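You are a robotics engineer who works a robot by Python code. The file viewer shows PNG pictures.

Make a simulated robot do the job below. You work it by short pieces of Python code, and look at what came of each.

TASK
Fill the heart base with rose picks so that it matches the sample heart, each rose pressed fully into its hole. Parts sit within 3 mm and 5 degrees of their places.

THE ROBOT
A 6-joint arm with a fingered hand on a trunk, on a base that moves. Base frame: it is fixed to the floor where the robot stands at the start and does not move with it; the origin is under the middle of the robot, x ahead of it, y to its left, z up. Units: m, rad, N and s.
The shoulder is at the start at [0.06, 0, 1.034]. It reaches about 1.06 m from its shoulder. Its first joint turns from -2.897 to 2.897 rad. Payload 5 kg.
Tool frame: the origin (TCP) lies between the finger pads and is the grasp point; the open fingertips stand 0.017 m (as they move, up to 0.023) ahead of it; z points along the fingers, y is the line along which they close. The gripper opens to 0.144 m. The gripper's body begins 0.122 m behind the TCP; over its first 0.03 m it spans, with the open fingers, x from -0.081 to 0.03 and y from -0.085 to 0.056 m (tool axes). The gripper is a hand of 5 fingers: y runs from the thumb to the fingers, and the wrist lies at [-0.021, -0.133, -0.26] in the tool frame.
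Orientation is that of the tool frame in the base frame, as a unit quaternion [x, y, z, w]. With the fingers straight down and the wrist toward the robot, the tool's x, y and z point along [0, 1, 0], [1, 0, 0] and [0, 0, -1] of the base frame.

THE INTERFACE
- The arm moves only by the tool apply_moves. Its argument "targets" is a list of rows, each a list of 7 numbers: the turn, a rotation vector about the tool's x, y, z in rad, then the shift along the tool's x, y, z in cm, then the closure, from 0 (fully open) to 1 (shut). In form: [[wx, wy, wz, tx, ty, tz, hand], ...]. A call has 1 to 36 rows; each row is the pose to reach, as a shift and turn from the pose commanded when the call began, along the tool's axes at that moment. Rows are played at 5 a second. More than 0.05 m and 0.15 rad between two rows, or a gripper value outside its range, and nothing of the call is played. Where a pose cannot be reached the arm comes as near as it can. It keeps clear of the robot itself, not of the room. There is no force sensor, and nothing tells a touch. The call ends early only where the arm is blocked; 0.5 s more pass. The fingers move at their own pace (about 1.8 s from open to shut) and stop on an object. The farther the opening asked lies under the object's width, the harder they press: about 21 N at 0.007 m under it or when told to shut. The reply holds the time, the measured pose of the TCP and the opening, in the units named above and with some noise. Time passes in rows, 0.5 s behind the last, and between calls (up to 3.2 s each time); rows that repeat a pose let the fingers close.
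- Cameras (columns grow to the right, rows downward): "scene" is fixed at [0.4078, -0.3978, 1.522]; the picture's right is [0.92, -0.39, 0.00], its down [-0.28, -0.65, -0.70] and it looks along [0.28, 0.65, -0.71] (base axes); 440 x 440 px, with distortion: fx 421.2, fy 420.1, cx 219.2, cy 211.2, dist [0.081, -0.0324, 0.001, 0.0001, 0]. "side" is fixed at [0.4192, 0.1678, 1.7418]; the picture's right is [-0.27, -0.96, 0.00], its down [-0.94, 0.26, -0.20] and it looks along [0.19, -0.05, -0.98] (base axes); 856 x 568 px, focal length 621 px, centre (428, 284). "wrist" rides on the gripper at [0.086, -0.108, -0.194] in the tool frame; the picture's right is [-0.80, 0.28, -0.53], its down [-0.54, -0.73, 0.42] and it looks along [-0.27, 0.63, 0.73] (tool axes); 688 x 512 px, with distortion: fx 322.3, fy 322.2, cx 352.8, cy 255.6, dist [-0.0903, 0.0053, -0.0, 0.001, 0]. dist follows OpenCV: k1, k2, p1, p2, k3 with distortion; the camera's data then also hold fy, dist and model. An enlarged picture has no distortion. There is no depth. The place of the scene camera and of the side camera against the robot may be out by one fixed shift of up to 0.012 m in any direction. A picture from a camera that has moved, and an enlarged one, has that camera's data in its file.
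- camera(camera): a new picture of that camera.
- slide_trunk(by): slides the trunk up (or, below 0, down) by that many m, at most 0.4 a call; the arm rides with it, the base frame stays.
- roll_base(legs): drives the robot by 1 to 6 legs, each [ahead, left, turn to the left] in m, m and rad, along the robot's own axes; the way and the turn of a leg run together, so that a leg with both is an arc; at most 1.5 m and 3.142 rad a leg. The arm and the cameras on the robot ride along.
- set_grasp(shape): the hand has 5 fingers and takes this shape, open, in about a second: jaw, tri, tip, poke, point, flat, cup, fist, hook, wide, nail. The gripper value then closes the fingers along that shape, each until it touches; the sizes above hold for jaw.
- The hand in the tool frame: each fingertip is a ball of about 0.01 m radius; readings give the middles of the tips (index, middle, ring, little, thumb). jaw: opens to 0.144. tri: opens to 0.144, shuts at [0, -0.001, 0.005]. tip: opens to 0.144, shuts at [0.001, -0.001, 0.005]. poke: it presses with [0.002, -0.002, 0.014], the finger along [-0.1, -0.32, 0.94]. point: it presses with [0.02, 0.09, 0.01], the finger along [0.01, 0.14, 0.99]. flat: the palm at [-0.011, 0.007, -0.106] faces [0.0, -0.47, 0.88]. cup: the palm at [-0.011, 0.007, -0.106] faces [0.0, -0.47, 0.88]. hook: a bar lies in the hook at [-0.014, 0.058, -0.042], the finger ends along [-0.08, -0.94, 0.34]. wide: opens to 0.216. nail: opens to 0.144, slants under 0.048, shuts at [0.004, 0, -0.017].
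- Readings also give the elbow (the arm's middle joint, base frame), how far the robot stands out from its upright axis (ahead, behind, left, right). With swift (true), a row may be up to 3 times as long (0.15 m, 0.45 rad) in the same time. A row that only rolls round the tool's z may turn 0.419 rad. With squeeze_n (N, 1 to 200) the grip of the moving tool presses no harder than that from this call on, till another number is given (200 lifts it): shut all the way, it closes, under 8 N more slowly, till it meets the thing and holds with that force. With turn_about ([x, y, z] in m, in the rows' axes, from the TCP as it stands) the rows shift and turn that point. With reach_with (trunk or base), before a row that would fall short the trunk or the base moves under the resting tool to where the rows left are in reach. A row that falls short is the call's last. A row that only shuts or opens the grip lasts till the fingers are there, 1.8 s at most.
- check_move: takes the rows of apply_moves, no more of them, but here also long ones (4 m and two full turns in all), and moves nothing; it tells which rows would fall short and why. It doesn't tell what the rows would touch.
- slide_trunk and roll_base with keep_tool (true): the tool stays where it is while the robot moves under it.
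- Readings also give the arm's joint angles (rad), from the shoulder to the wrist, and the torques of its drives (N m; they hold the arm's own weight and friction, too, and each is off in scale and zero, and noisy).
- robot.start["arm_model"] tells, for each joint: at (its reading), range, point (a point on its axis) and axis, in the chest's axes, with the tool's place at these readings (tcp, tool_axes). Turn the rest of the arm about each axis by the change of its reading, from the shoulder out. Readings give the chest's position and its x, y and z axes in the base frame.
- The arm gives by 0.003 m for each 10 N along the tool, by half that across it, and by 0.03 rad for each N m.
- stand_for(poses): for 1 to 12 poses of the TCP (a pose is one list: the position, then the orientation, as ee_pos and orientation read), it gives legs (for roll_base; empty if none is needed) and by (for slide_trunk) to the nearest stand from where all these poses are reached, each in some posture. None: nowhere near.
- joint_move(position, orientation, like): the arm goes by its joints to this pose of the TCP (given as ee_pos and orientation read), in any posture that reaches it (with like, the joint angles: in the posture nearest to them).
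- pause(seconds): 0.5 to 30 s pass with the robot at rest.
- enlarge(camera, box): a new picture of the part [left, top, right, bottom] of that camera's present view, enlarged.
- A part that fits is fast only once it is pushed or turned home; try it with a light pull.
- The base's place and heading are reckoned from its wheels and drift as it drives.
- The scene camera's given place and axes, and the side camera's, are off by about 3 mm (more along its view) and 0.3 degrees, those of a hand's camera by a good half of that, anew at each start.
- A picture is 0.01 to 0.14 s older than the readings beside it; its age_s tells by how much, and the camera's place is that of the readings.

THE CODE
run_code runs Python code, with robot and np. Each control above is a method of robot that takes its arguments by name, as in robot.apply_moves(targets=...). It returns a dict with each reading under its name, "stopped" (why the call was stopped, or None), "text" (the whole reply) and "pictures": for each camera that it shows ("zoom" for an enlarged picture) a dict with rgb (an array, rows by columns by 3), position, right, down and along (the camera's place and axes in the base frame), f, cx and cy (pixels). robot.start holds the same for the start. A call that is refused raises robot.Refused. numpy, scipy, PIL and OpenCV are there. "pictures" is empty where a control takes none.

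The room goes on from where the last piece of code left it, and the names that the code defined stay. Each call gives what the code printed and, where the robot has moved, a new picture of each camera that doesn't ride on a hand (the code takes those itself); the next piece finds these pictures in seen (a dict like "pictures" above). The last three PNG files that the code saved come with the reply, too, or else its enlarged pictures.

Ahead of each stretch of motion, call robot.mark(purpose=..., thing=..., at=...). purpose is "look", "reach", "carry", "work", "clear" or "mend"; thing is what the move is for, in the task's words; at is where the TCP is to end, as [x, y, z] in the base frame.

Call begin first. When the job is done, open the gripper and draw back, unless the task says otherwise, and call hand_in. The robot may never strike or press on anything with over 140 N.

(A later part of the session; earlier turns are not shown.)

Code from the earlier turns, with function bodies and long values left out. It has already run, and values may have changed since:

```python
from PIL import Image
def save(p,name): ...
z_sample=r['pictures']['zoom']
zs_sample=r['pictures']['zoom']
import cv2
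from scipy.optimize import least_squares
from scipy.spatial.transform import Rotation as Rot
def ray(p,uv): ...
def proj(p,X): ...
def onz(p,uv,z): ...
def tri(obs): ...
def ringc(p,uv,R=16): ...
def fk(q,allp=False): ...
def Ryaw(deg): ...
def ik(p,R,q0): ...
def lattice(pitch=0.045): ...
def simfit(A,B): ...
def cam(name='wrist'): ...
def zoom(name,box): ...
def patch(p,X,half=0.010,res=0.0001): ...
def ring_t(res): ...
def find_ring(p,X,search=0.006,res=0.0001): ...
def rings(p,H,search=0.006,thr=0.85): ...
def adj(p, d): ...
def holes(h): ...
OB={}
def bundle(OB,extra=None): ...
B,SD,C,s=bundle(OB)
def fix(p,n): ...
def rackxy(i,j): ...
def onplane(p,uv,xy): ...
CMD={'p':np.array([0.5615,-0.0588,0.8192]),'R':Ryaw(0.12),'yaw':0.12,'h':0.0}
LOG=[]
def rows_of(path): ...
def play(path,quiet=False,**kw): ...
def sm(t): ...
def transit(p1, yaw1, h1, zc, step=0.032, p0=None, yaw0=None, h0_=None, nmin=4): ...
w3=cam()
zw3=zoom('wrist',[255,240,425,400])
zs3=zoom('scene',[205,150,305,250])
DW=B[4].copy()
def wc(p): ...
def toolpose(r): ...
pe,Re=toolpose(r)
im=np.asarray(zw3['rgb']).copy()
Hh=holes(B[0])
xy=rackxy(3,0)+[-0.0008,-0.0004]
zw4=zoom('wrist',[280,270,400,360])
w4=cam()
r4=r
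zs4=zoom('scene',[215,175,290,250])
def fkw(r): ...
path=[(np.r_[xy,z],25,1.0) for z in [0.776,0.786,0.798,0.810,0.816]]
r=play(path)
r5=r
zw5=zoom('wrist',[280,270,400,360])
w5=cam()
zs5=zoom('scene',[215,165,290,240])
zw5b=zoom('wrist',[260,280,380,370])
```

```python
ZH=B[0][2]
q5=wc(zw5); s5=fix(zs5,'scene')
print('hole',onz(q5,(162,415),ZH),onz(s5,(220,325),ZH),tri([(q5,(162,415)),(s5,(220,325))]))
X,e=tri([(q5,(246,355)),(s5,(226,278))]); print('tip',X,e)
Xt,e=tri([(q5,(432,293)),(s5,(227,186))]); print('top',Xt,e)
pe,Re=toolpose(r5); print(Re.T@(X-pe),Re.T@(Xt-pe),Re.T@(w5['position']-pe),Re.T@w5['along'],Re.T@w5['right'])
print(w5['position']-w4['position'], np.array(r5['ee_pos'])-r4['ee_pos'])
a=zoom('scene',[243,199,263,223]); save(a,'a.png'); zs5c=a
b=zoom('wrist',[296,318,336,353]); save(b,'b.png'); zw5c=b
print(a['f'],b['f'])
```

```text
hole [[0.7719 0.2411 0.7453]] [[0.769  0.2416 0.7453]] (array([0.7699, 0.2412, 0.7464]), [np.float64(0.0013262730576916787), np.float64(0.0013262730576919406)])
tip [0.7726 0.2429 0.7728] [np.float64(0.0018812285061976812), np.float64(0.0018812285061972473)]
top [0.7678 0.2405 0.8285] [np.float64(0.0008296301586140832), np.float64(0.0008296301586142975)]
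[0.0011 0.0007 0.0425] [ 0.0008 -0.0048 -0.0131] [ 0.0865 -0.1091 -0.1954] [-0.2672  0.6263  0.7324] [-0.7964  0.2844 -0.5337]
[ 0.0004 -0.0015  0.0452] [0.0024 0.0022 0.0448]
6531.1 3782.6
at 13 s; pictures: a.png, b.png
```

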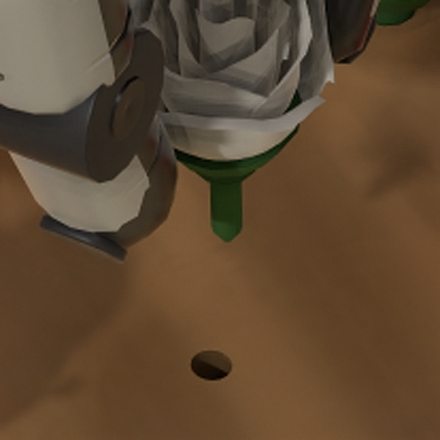

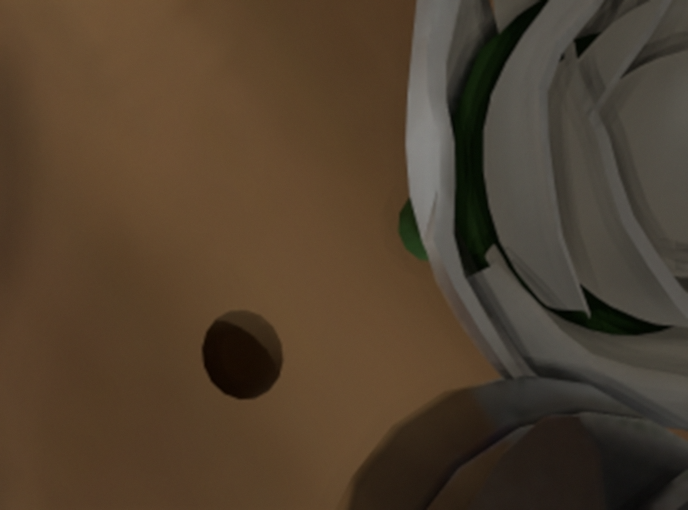

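```python
def crop(p,box,k=4,gam=0.6):
    im=np.asarray(p['rgb'])[box[1]:box[3],box[0]:box[2]].astype(np.float32)/255
    im=cv2.resize(im,None,fx=k,fy=k,interpolation=cv2.INTER_CUBIC)
    return (np.clip(im,0,1)**gam*255).astype(np.uint8)
ims=[np.asarray(zoom('scene',[243,199,263,223])['rgb']).astype(float) for _ in range(4)]
print(np.abs(ims[0]-ims[1]).mean())
a=dict(zs5c); a['rgb']=np.mean(ims,0)
Image.fromarray(crop(a,(160,130,300,270),6)).save('a.png')
Image.fromarray(crop(zw5c,(370,170,480,280),6)).save('b.png')
Image.fromarray(crop(zs5,(170,150,290,290),6)).save('c.png')
```

```text
0.8422744490358127
at 13 s; pictures: a.png, b.png, c.png
```

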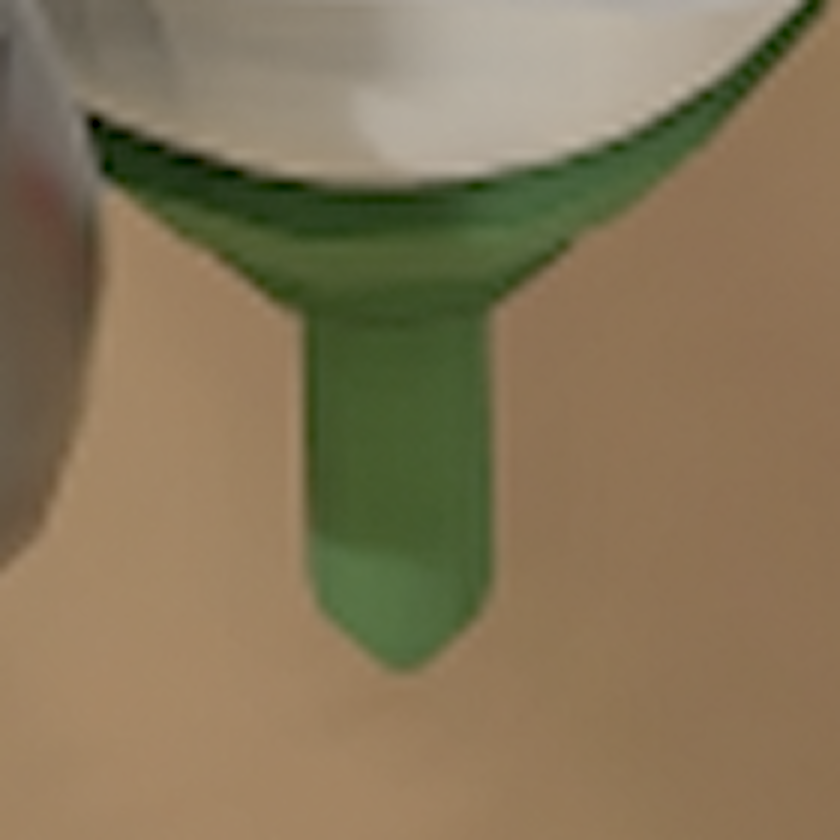

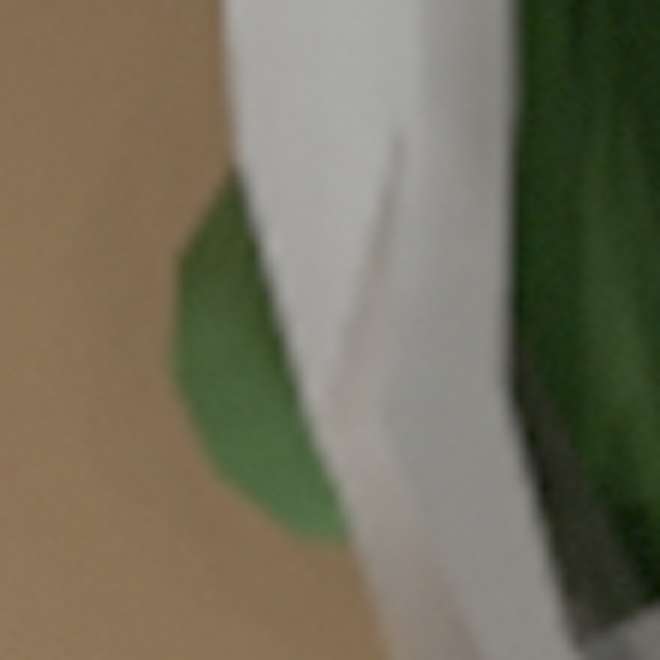

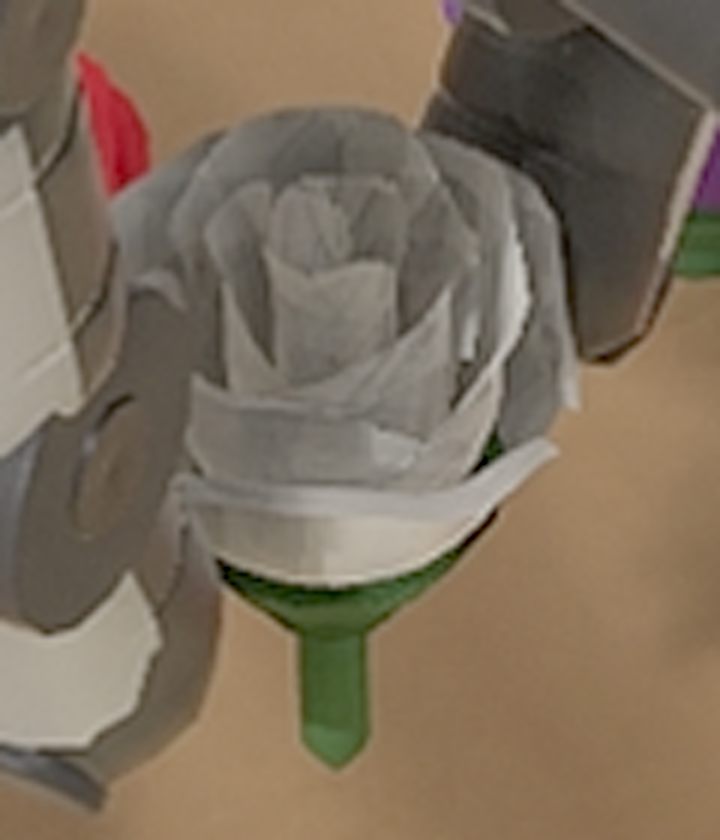

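```python
def shifted(p,d):
    q=dict(p); q['position']=p['position']+d; return q
q5c=wc(zw5c); s5c=fix(zs5c,'scene')
hw_=onz(q5c,(242.5,354.5),ZH)[0]; hs_=onz(s5c,(211,365),ZH)[0]; d=hw_-hs_; print(hw_,hs_)
S,e=tri([(q5c,(429,227)),(shifted(s5c,d),(227,225.8))]); print('shoulder',S,e)
Tp,e=tri([(q5,(432,291)),(shifted(s5,d),(225,186))]); print('top',Tp,e)
ax=(S-Tp)/np.linalg.norm(S-Tp); print(ax,Re.T@ax,np.linalg.norm(S-Tp))
Rc=np.c_[q5['right'],q5['down'],q5['along']]
print('cam frame',Rc.T@(S-q5['position']),Rc.T@(Tp-q5['position']))
print('tool',Re.T@(S-pe),Re.T@(Tp-pe))
# same feature on upright roses, in the same pictures
print(tri([(wc(zw3),(322,287)),(shifted(fix(zs3,'scene'),d),(214,263))]))
for tilt in [0,20]:
  for yaw in [-35,-5,10,25,45]:
    o=[]
    for P_ in [Hh[3],Hh[0],Hh[21],np.r_[rackxy(4,4),0],np.r_[rackxy(0,0),0],np.r_[rackxy(0,3),0]]:
        Rt=Ryaw(yaw)@Rot.from_euler('y',-tilt,degrees=True).as_matrix()
        t=robot.check_move(targets=rows_of([(np.r_[CMD['p'][:2],0.83],25,1),(np.r_[P_[:2],0.83],Rt,1),(np.r_[P_[:2],0.77],Rt,1)]))['text']
        o.append('ok' if t.startswith('every') else t[:150])
    print(tilt,yaw,o)
print(Ryaw(0)@Rot.from_euler('y',-20,degrees=True).as_matrix()@np.array([0.086,-0.108,-0.195]))
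```

```text
[0.7719 0.241  0.7453] [0.769  0.242  0.7453]
shoulder [0.7742 0.2427 0.7747] [np.float64(0.00011175068511998259), np.float64(0.00011175068511995452)]
top [0.7698 0.2405 0.8273] [np.float64(4.568525806188314e-05), np.float64(4.5685258062116036e-05)]
[ 0.0818  0.0414 -0.9958] [0.0052 0.0949 0.9955] 0.05286460681230315
cam frame [-0.0249  0.0649  0.2669] [0.0018 0.0467 0.2251]
tool [0.0002 0.002  0.0407] [-0.0001 -0.003  -0.0119]
(array([0.7721, 0.2415, 0.7805]), [np.float64(0.001582334438512721), np.float64(0.001582334438512903)])
0 -35 ['ok', 'ok', 'ok', 'ok', 'ok', 'ok']
0 -5 ['ok', 'ok', 'ok', 'ok', 'ok', 'ok']
0 10 ['ok', 'ok', 'ok', 'ok', 'ok', 'ok']
0 25 ['ok', 'ok', 'ok', 'ok', 'ok', 'ok']
0 45 ['ok', 'ok', 'ok', 'ok', 'ok', 'ok']
20 -35 ['ok', 'ok', 'ok', 'would fall short: row 2, 3 (row 2: the arm is stretched; short by 0.042 m and 0.175 rad; no clear posture reaches the last pose from here; it does wit', 'ok', 'ok']
20 -5 ['ok', 'ok', 'ok', 'ok', 'ok', 'ok']
20 10 ['ok', 'ok', 'ok', 'ok', 'ok', 'ok']
20 25 ['ok', 'ok', 'ok', 'ok', 'ok', 'ok']
20 45 ['ok', 'ok', 'ok', 'ok', 'ok', 'ok']
[-0.108   0.1475  0.1538]
at 13 s; pictures: scene, side
```

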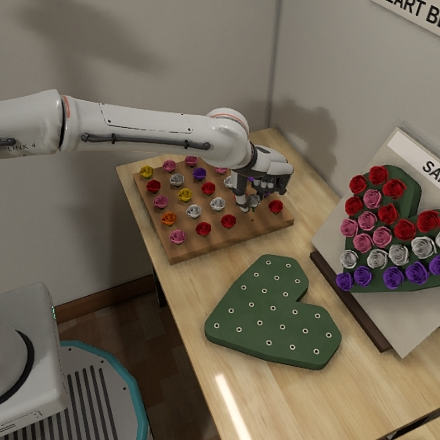

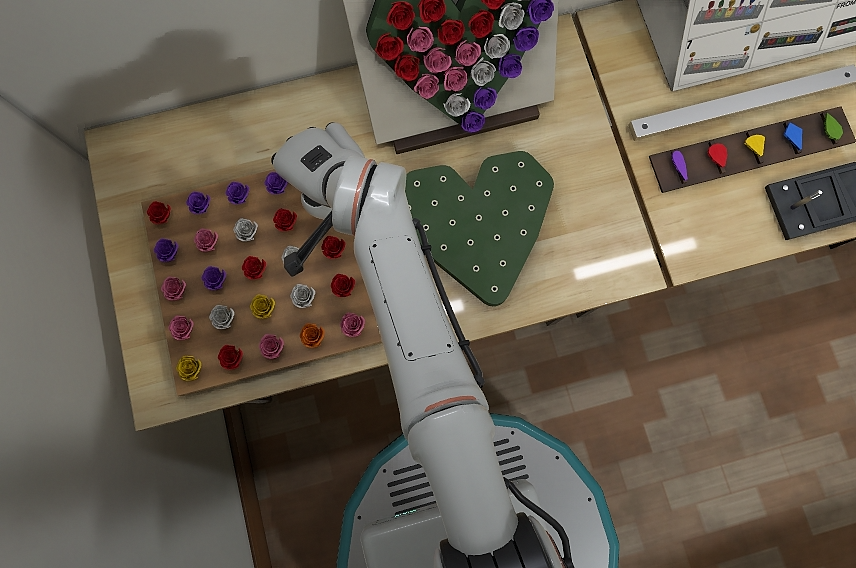

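```python
def ontool(p,uv,xt,pe,Re):
    o=Re.T@(p['position']-pe); dd=ray(p,uv)@Re
    return o+dd*((xt-o[0])/dd[:,0])[:,None]
zs5d=zoom('scene',[225,140,305,220]); save(zs5d,'a.png')
zs5e=zoom('side',[265,105,365,225]); save(zs5e,'b.png')
zw5e=zoom('wrist',[330,160,500,330]); Image.fromarray(crop(zw5e,(0,0,688,512),1,0.5)).save('c.png')
print(ontool(shifted(s5,d),[(396,157),(337,148),(420,145)],-0.072,pe,Re))
SR=[]
for n,a,b in [('tip',(476,432),(199,352)),('p2',(518,348),(241,337)),('w',(417,372),(211,299)),('pk',(312,305),(211,226)),('pk2',(413,280),(243,260)),('w2',(512,255),(275,298)),('r4',(178,165),(231,125)),('pu18',(607,235),(311,339)),('pu14',(665,135),(366,329)),('r0',(218,55),(277,103))]:
    X,e=tri([(fix(z_sample,'side'),a),(fix(zs_sample,'scene'),b)]); SR.append(X); print(n,X,e[0])
SR=np.array(SR); print(Hh[:10])
```

```text
[[-0.072   0.0054 -0.065 ]
 [-0.072  -0.0358 -0.0972]
 [-0.072   0.0217 -0.06  ]]
tip [ 0.8387 -0.0284  0.7948] 0.0012430995173048672
p2 [ 0.8561 -0.0496  0.8331] 0.0004980981589672466
w [ 0.8587 -0.0039  0.83  ] 0.00014153144515143218
pk [0.8791 0.0391 0.8727] 0.0005673829757055599
pk2 [ 0.8789 -0.0054  0.8741] 4.180794494147141e-05
w2 [ 0.8787 -0.0493  0.8737] 0.0004704021182547424
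r4 [0.9154 0.0847 0.9409] 0.0005174218627217466
pu18 [ 0.8797 -0.0926  0.8705] 0.0005155811191286922
pu14 [ 0.8983 -0.1183  0.9054] 0.0001932516053678039
r0 [0.9348 0.0619 0.9764] 2.9430308276805245e-05
[[ 0.78    0.0836  0.7453]
 [ 0.7765  0.0389  0.7453]
 [ 0.7696 -0.0505  0.7453]
 [ 0.7662 -0.0952  0.7453]
 [ 0.743   0.1089  0.7453]
 [ 0.7395  0.0642  0.7453]
 [ 0.7361  0.0195  0.7453]
 [ 0.7327 -0.0252  0.7453]
 [ 0.7292 -0.0699  0.7453]
 [ 0.7258 -0.1145  0.7453]]
at 13 s; pictures: a.png, b.png, c.png
```

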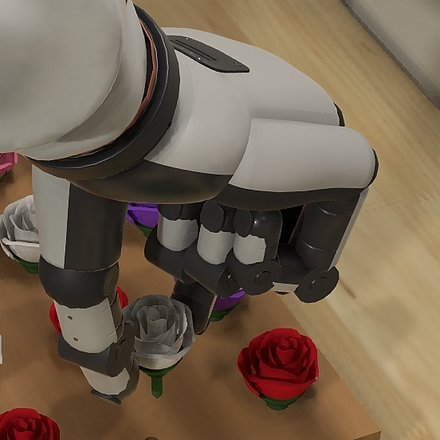

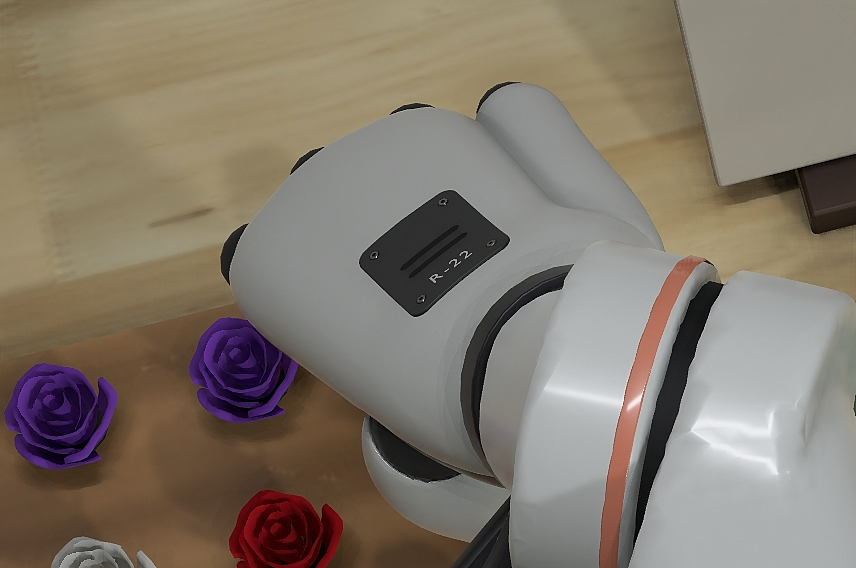

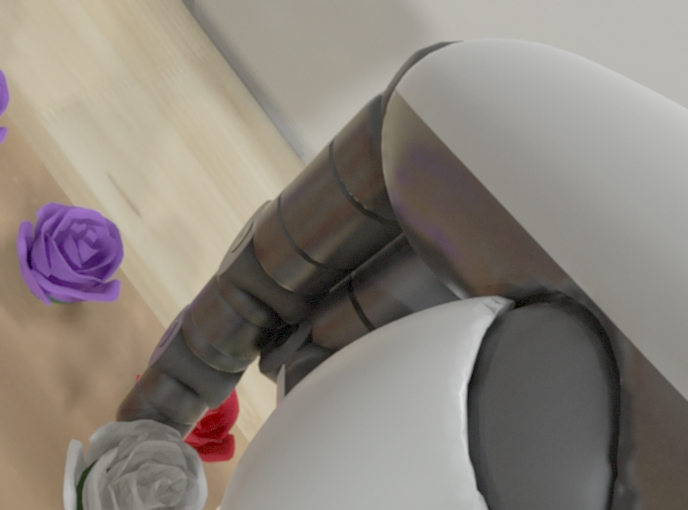

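```python
from scipy.spatial.transform import Slerp
def slerp(R0,R1,s): return Rot.from_rotvec(s*Rot.from_matrix(R1@R0.T).as_rotvec()).as_matrix()@R0
def transit(p1,R1,h1,zc,p0=None,R0=None,h0_=None,nmin=4,up=0.3,dn=0.3,hf=0.6):
    p0=CMD['p'] if p0 is None else np.array(p0); R0=CMD['R'] if R0 is None else R0; h0_=CMD['h'] if h0_ is None else h0_
    p1=np.array(p1,float); d=np.linalg.norm(p1[:2]-p0[:2]); an=Rot.from_matrix(R1@R0.T).magnitude()
    n=max(nmin,int(np.ceil(1.5*d/0.046)),int(np.ceil(1.5*an/0.14)))
    out=[]
    for k in range(1,n+1):
        t=k/n; s=sm(t); p=p0+(p1-p0)*s
        p[2]=zc+(p0[2]-zc)*(1-sm(t/up))+(p1[2]-zc)*sm((t-1+dn)/dn)
        out.append((p,slerp(R0,R1,s),h0_+(h1-h0_)*min(1,t/hf)))
    return out
def align(a,b):
    a=a/np.linalg.norm(a); b=b/np.linalg.norm(b); c=np.cross(a,b); n=np.linalg.norm(c)
    return np.eye(3) if n<1e-9 else Rot.from_rotvec(c/n*np.arctan2(n,a@b)).as_matrix()
A_t=np.array([0.0002,0.0024,0.0445]); a_t=np.array([0.005,0.095,0.9955])
Rt=Ryaw(-20)@align(a_t,np.array([0,0,1.]))
pt=Hh[3]+[0.001,0,0.008]-Rt@A_t
path=transit(pt,Rt,1.0,0.82)
print(pt,len(path),robot.check_move(targets=rows_of(path))['text'])
r=play(path); r6=r
w6=cam(); save(w6,'a.png'); zw6=zoom('wrist',[280,270,400,360]); save(zw6,'b.png')
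u=proj(fix(seen['scene'],'scene'),Hh[3])[0]; zs6=zoom('scene',[u[0]-37,u[1]-50,u[0]+37,u[1]+24]); save(zs6,'c.png')
```

```text
[ 0.7689 -0.0958  0.7979] 12 every row is in reach
fingertips at the last pose, as now bent (base frame): [[0.792, -0.104, 0.789], [0.769, -0.109, 0.881], [0.758, -0.131, 0.89], [0.752, -0.146, 0.898], [0.742, -0.087, 0.796]]
t=16.4 cmd=[ 0.7689 -0.0958  0.7979] err=[ 0.3 -1.3  1.1] rot=[-3.3  6.6  3.4] gap=0.0322 idx=[0.0017, 0.0255, 0.0062] th=[0.0008, -0.0269, 0.0031] stop=None
at 16 s; pictures: scene, side, a.png, b.png, c.png
```

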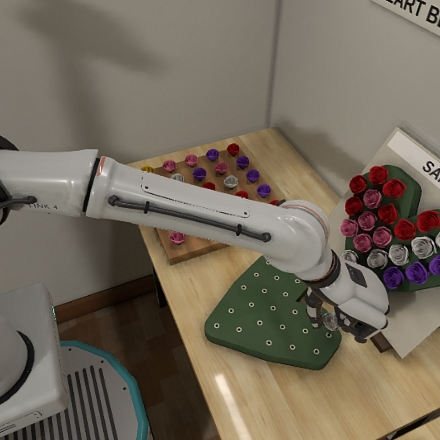

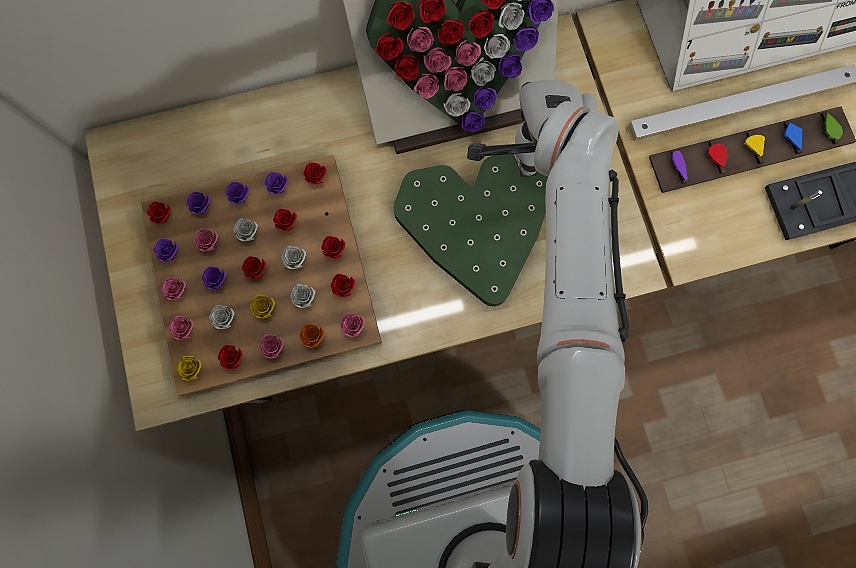

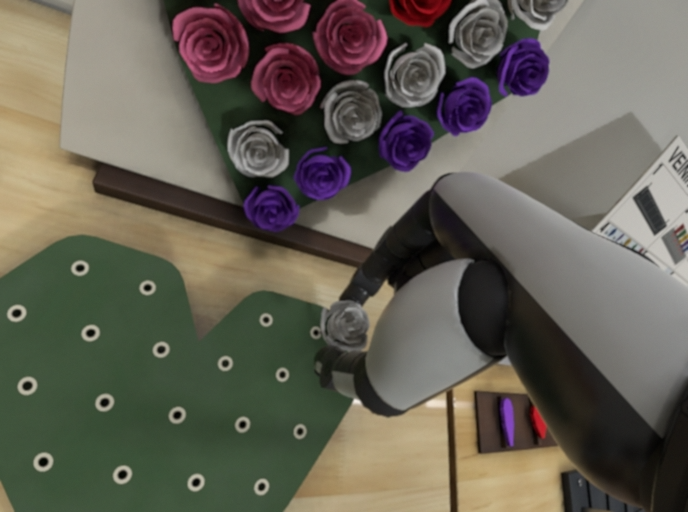

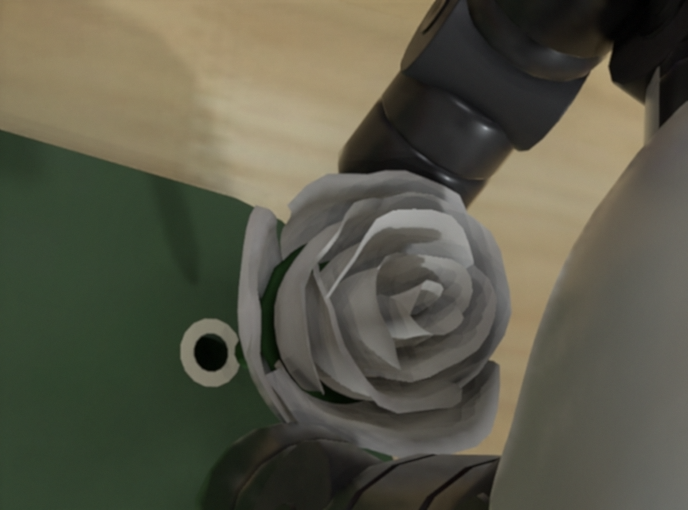

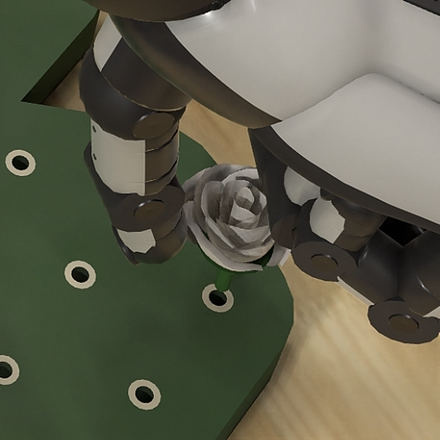

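```python
def pnp(pics,H,base=None,prior=(0.004,0.01),search=0.005,thr=0.88,skip=(),verbose=True):
    # pics share one camera pose; returns the correction d for adj()
    obs=[]
    for p in pics:
        o=rings(base(p),H,search,thr)
        obs+=[(p,i,u) for i,u in o.items() if i not in skip]
    def f(d):
        res=[]
        for p,i,u in obs:
            q=adj(base(p),d); res.append((proj(q,H[i])[0]-u)/0.2)
        return np.concatenate(res+[d[:3]/prior[0],d[3:]/prior[1]])
    s=least_squares(f,np.zeros(6),x_scale=0.001,loss='soft_l1',f_scale=2)
    if verbose: print('pnp',len(obs),sorted(set(i for p,i,u in obs)),(s.x*1000).round(1),'rms px',(0.2*np.sqrt(np.mean(s.fun[:-6]**2))).round(2))
    return s.x
Hh=holes(np.r_[B[0][:4],1.0])
zw6b=zoom('wrist',[0,250,350,510]); zs6b=zoom('scene',[200,245,350,395])
dw6=pnp([zw6b,zw6],Hh,wc,skip=(3,))
scf=lambda p:fix(p,'scene')
ds6=pnp([zs6b,zs6],Hh,scf,skip=(3,))
zw6c=zoom('wrist',[296,318,336,353]); zs6c=zoom('scene',[u[0]-10,u[1]-12,u[0]+10,u[1]+8])
Image.fromarray(crop(zw6c,(300,130,480,310),4)).save('a.png'); Image.fromarray(crop(zs6c,(140,140,320,320),4)).save('b.png')
q=adj(wc(zw6c),dw6); print(proj(q,Hh[3]), proj(adj(scf(zs6c),ds6),Hh[3]))
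```

```text
pnp 17 [0, 1, 2, 4, 5, 6, 7, 8, 10, 11, 12, 13, 14, 15, 16, 17, 18] [-0.2  1.9 -1.3  5.1  2.3  2.2] rms px 0.34
pnp 21 [1, 5, 6, 7, 8, 9, 10, 11, 12, 13, 14, 15, 16, 17, 18, 19, 20, 21] [-0.6  1.4 -3.1  2.3  0.3 -0.1] rms px 0.12
[[345.1227 225.2882]] [[213.5058 250.5643]]
at 16 s; pictures: a.png, b.png
```

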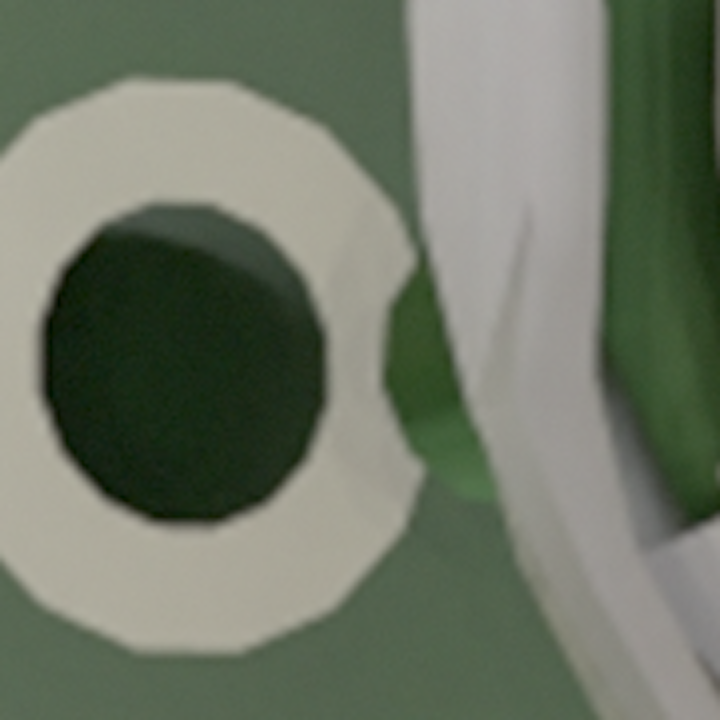

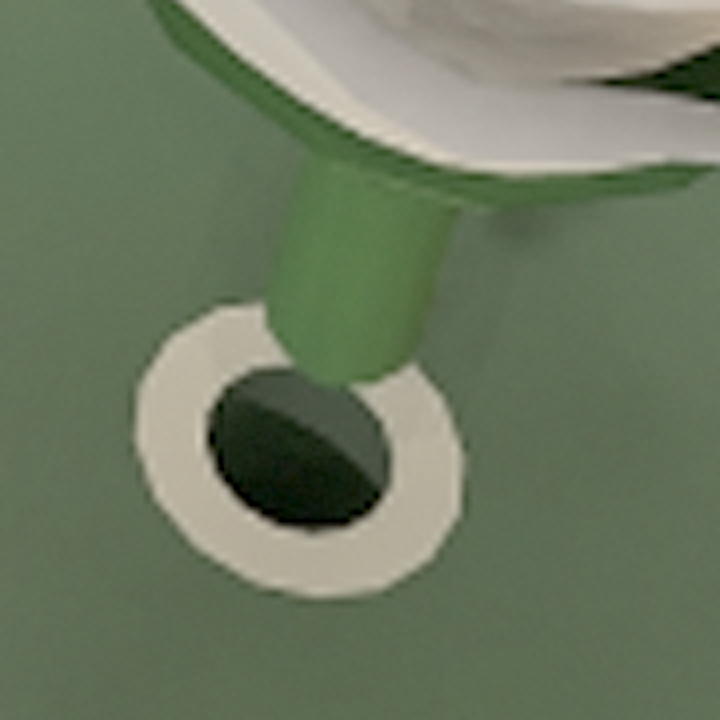

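```python
def pin(q,uv,X): return shifted(q,X-onz(q,uv,X[2])[0])
qw=pin(adj(wc(zw6c),dw6),(346.2,220.7),Hh[3]); qs=pin(adj(scf(zs6c),ds6),(215,252),Hh[3])
S,e=tri([(qw,(426.8,221)),(qs,(227,218))]); print((S-Hh[3])*1000,e)
def like(p,q):
    o=dict(p)
    for k in ['position','right','down','along']: o[k]=q[k]
    return o
Tp,e=tri([(like(zw6,qw),(430,288)),(like(zs6,qs),(245,202))]); print((Tp-Hh[3])*1000,e, (S-Tp)/np.linalg.norm(S-Tp))
Rc=np.c_[qw['right'],qw['down'],qw['along']]
print('cam frame',Rc.T@(S-qw['position']),Rc.T@(Tp-qw['position']))
print('by earlier cam-frame point',(qw['position']+Rc@np.array([-0.0249,0.0649,0.2669])-Hh[3])*1000)
print(fkw(r6)[0]-CMD['p'])
```

```text
[-1.4722 -1.1715 11.4655] [np.float64(0.00012723641635598463), np.float64(0.00012723641635610254)]
[-2.4004 -0.8305 63.2337] [np.float64(0.000989620393152931), np.float64(0.000989620393153211)] [ 0.0179 -0.0066 -0.9998]
cam frame [-0.025   0.0644  0.2673] [0.0012 0.0474 0.226 ]
by earlier cam-frame point [-2.1417 -1.1438 11.6217]
[-0.0015 -0.0016 -0.0001]
at 16 s; pictures: none, as the robot has not moved
```

```python
p0=CMD['p'].copy(); Rt=CMD['R']
r=play([(p0+[0.0015,0.0012,-0.003],Rt,1.0),(p0+[0.0016,0.0012,-0.0065],Rt,1.0)])
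print(fkw(r)[0]-CMD['p'])
zw7c=zoom('wrist',[296,318,336,353]); zs7c=zoom('scene',[u[0]-10,u[1]-12,u[0]+10,u[1]+8])
zw7b=zoom('wrist',[0,250,350,510]); zw7=zoom('wrist',[280,270,400,360])
dw7=pnp([zw7b,zw7],Hh,wc,skip=(3,))
q7=adj(wc(zw7c),dw7); q6=adj(wc(zw6c),dw6)
Sc=np.array([-0.025,0.0644,0.2673])
def c2w(q,X): return q['position']+np.c_[q['right'],q['down'],q['along']]@X
print((c2w(q6,Sc)-Hh[3])*1000,(c2w(q7,Sc)-Hh[3])*1000)
Image.fromarray(crop(zw7c,(300,130,480,310),4)).save('a.png'); Image.fromarray(crop(zs7c,(140,140,320,320),4)).save('b.png')
```

```text
t=17.2 cmd=[ 0.7705 -0.0946  0.7914] err=[-1.3 -2.  -0.3] rot=[-3.9  3.8  0.6] gap=0.0322 idx=[0.0006, 0.0254, 0.0057] th=[0.0008, -0.0269, 0.0031] stop=None
[-0.0007 -0.0008  0.0001]
pnp 17 [0, 1, 2, 4, 5, 6, 7, 8, 10, 11, 12, 13, 14, 15, 16, 17, 18] [-1.4  2.8 -0.6  4.9  3.6 -0.1] rms px 0.36
[-1.1909 -1.1199 11.4268] [0.9013 0.5582 4.9054]
at 17 s; pictures: scene, side, a.png, b.png
```

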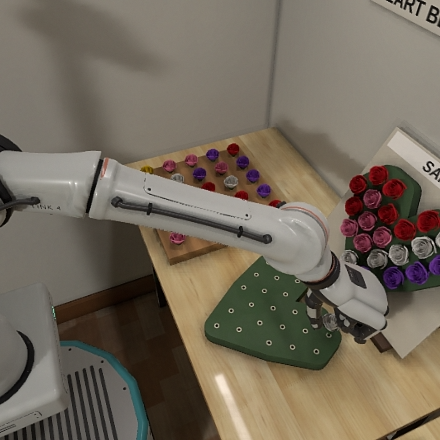

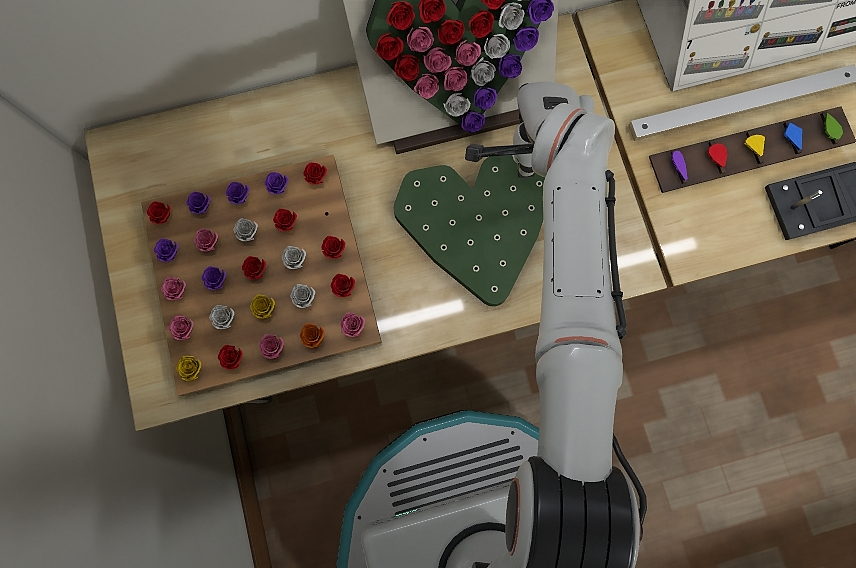

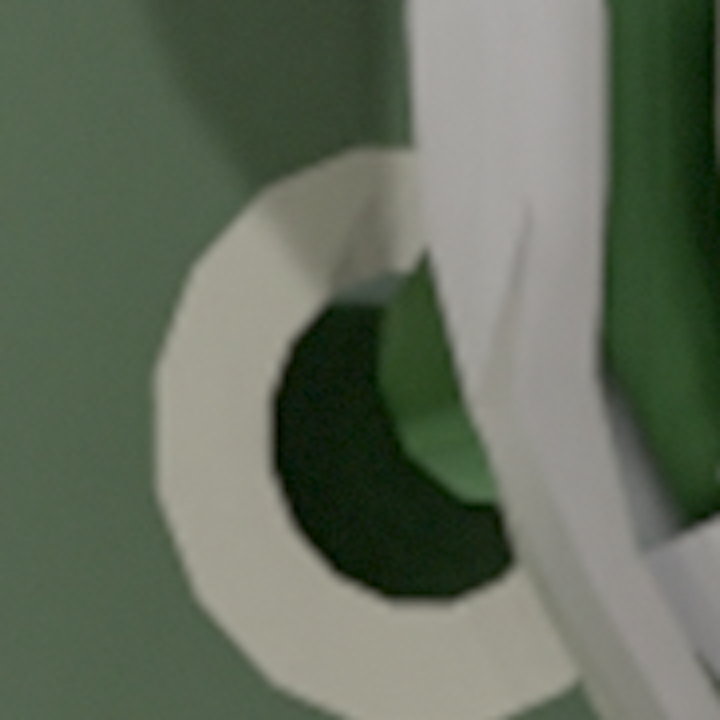

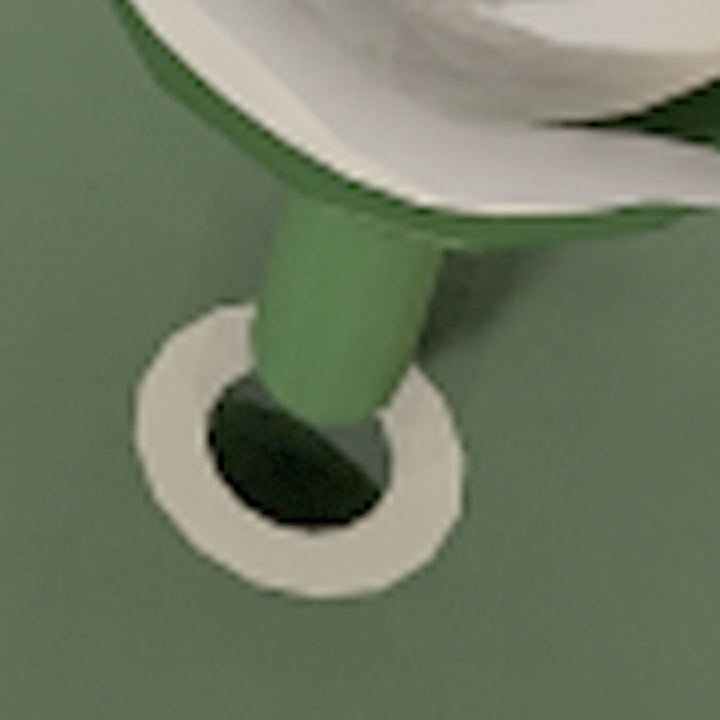

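```python
robot.mark(purpose='work',thing='white rose pick',at=list(map(float,CMD['p']+[0,0,-0.022])))
p0=CMD['p'].copy()+[-0.0005,-0.0004,0]
r=play([(p0+[0,0,-dz],Rt,1.0) for dz in [0.003,0.007,0.012,0.017]])
print(fkw(r)[0]-CMD['p'], r['joint torques'], LOG[-2][1]['joint torques'])
def look(tag=''):
    global zwb,zwa,zsa,qq
    zwb=zoom('wrist',[0,250,350,510]); zwa=zoom('wrist',[280,270,400,360]); zsa=zoom('scene',[u[0]-25,u[1]-35,u[0]+25,u[1]+15])
    dd=pnp([zwb],Hh,wc,skip=(3,)); qq=adj(wc(zwa),dd); print('shoulder if no slip',(c2w(qq,Sc)-Hh[3])*1000)
    save(zwa,'a.png'); save(zsa,'b.png')
look()
```

```text
t=18.2 cmd=[ 0.77   -0.095   0.7744] err=[-0.6 -0.5 -1.3] rot=[-3.4  6.6  0.6] gap=0.0322 idx=[0.0006, 0.0254, 0.0057] th=[0.0008, -0.0269, 0.0031] stop=None
[-0.0016 -0.001  -0.0015] [0.45, -43.89, 0.03, -16.14, 0.19, -1.47, 0.16] [0.31, -42.84, 0.71, -17.16, 0.1, -1.63, 0.2]
pnp 17 [0, 1, 2, 4, 5, 6, 7, 8, 10, 11, 12, 13, 14, 15, 16, 17, 18] [-0.9  3.2 -2.   5.2  3.   1.1] rms px 0.38
shoulder if no slip [ -0.0917   0.6789 -12.8526]
at 18 s; pictures: scene, side, a.png, b.png
```

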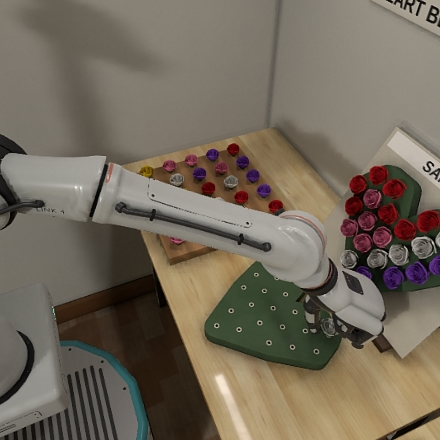

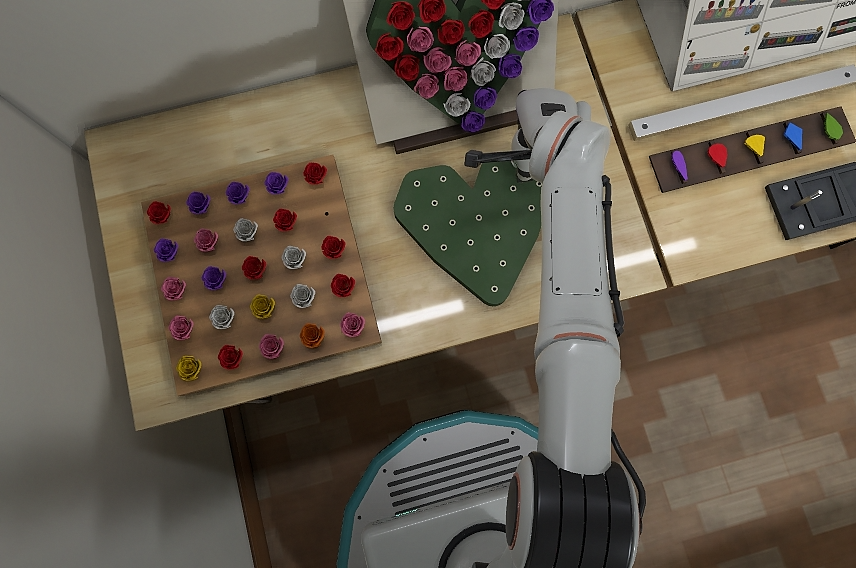

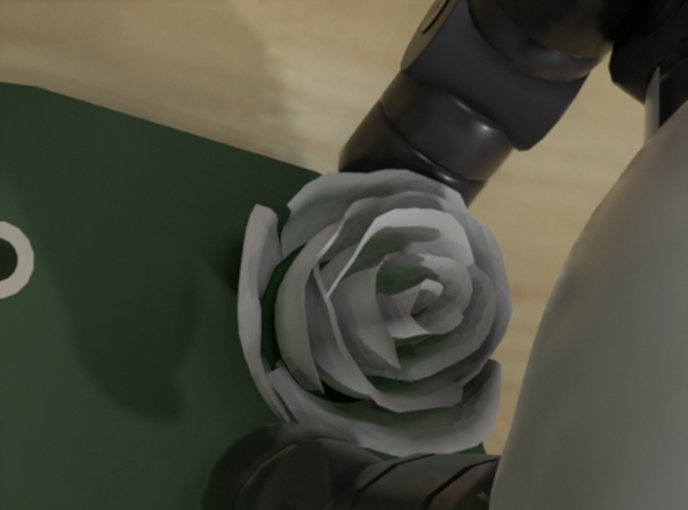

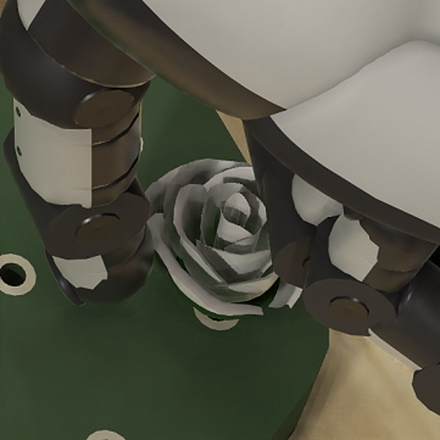

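```python
zw_before=zwa; zs_before=zsa; q_before=qq
p0=CMD['p'].copy()
r=play([(p0+[0,0,-dz],Rt,1.0) for dz in [0.003,0.0055,0.0065]])
print(fkw(r)[0]-CMD['p'], r['joint torques'])
look()
def shift_between(a,b,box):
    A=cv2.cvtColor(np.asarray(a['rgb']),cv2.COLOR_RGB2GRAY).astype(np.float32); Bq=cv2.cvtColor(np.asarray(b['rgb']),cv2.COLOR_RGB2GRAY).astype(np.float32)
    A=A-cv2.GaussianBlur(A,(0,0),4); Bq=Bq-cv2.GaussianBlur(Bq,(0,0),4)
    t=A[box[1]:box[3],box[0]:box[2]]; s=cv2.matchTemplate(Bq,t,cv2.TM_CCOEFF_NORMED); i,j=np.unravel_index(np.argmax(s),s.shape)
    f=lambda a,b,c:0.5*(a-c)/(a-2*b+c)
    return np.array([j+f(*s[i,j-1:j+2])-box[0],i+f(*s[i-1:i+2,j])-box[1]]),s.max()
print(shift_between(zw_before,zwa,(330,230,480,400)),shift_between(zs_before,zsa,(170,180,260,290)),zsa['f'])
```

```text
t=19.1 cmd=[ 0.77   -0.095   0.7679] err=[ 0.6 -0.8  0.8] rot=[-5.   5.4  0.7] gap=0.0322 idx=[0.0006, 0.0254, 0.0057] th=[0.0008, -0.0269, 0.0031] stop=None
[-0.0002 -0.0012  0.002 ] [1.04, -40.07, 0.36, -14.55, -0.08, -1.17, 0.08]
pnp 17 [0, 1, 2, 4, 5, 6, 7, 8, 10, 11, 12, 13, 14, 15, 16, 17, 18] [-1.9  2.2 -1.4  5.   4.9  1.8] rms px 0.39
shoulder if no slip [  0.8667   0.0684 -17.4001]
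(array([ 3.8947, -5.397 ]), np.float32(0.90241474)) (array([ 2.9631, 11.9941]), np.float32(0.9181406)) 3742.9
at 19 s; pictures: scene, side, a.png, b.png
```

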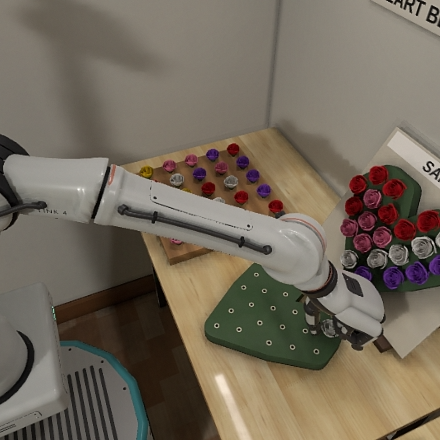

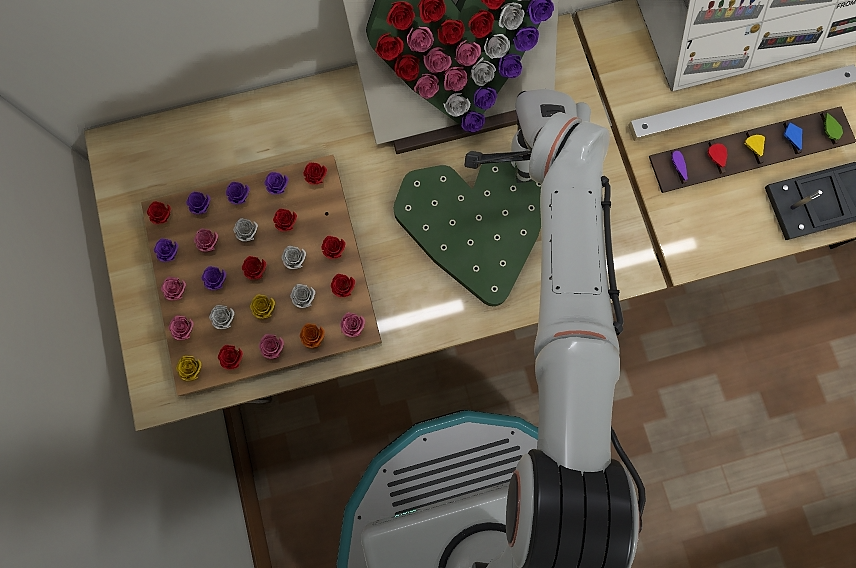

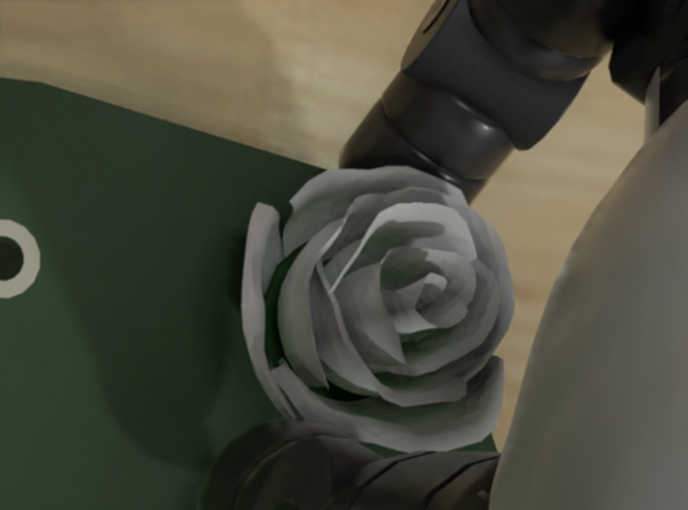

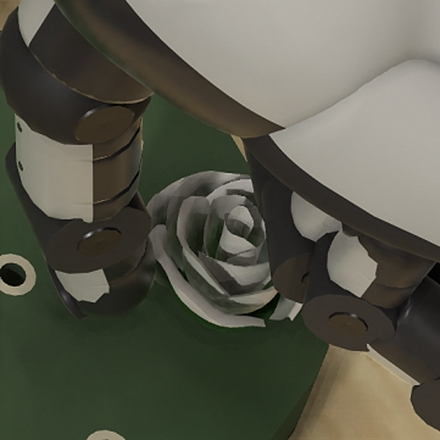

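```python
zw_press=zwa; zs_press=zsa; q_press=qq
p0=CMD['p'].copy()
r=play([(np.r_[p0[:2],z],Rt,1.0) for z in [0.771,0.7735]])
print(fkw(r)[0]-CMD['p'], r['joint torques'])
look()
print(shift_between(zw_before,zwa,(330,230,480,400)),shift_between(zs_before,zsa,(170,180,260,290)),shift_between(zs_press,zsa,(170,190,260,300)))
print('ring',shift_between(zs_press,zsa,(2,250,45,300)))
```

```text
t=19.8 cmd=[ 0.77   -0.095   0.7735] err=[-1.5 -0.9 -2.9] rot=[-3.5  6.6 -2.2] gap=0.0313 idx=[0.0003, 0.0262, 0.0068] th=[0.0008, -0.0269, 0.0031] stop=None
[-0.0009 -0.0013 -0.0027] [0.34, -47.87, 0.53, -18.88, 0.11, -2.15, 0.14]
pnp 17 [0, 1, 2, 4, 5, 6, 7, 8, 10, 11, 12, 13, 14, 15, 16, 17, 18] [-0.5  1.1 -0.7  2.9 -2.8  1.8] rms px 0.39
shoulder if no slip [  0.7839   0.0491 -16.9649]
(array([ 2.328 , -6.8018]), np.float32(0.87173516)) (array([ 5.5156, 10.3075]), np.float32(0.8441114)) (array([ 2.4382, -2.0182]), np.float32(0.9119591))
ring (array([-0.3865, -2.1114]), np.float32(0.95751685))
at 20 s; pictures: scene, side, a.png, b.png
```

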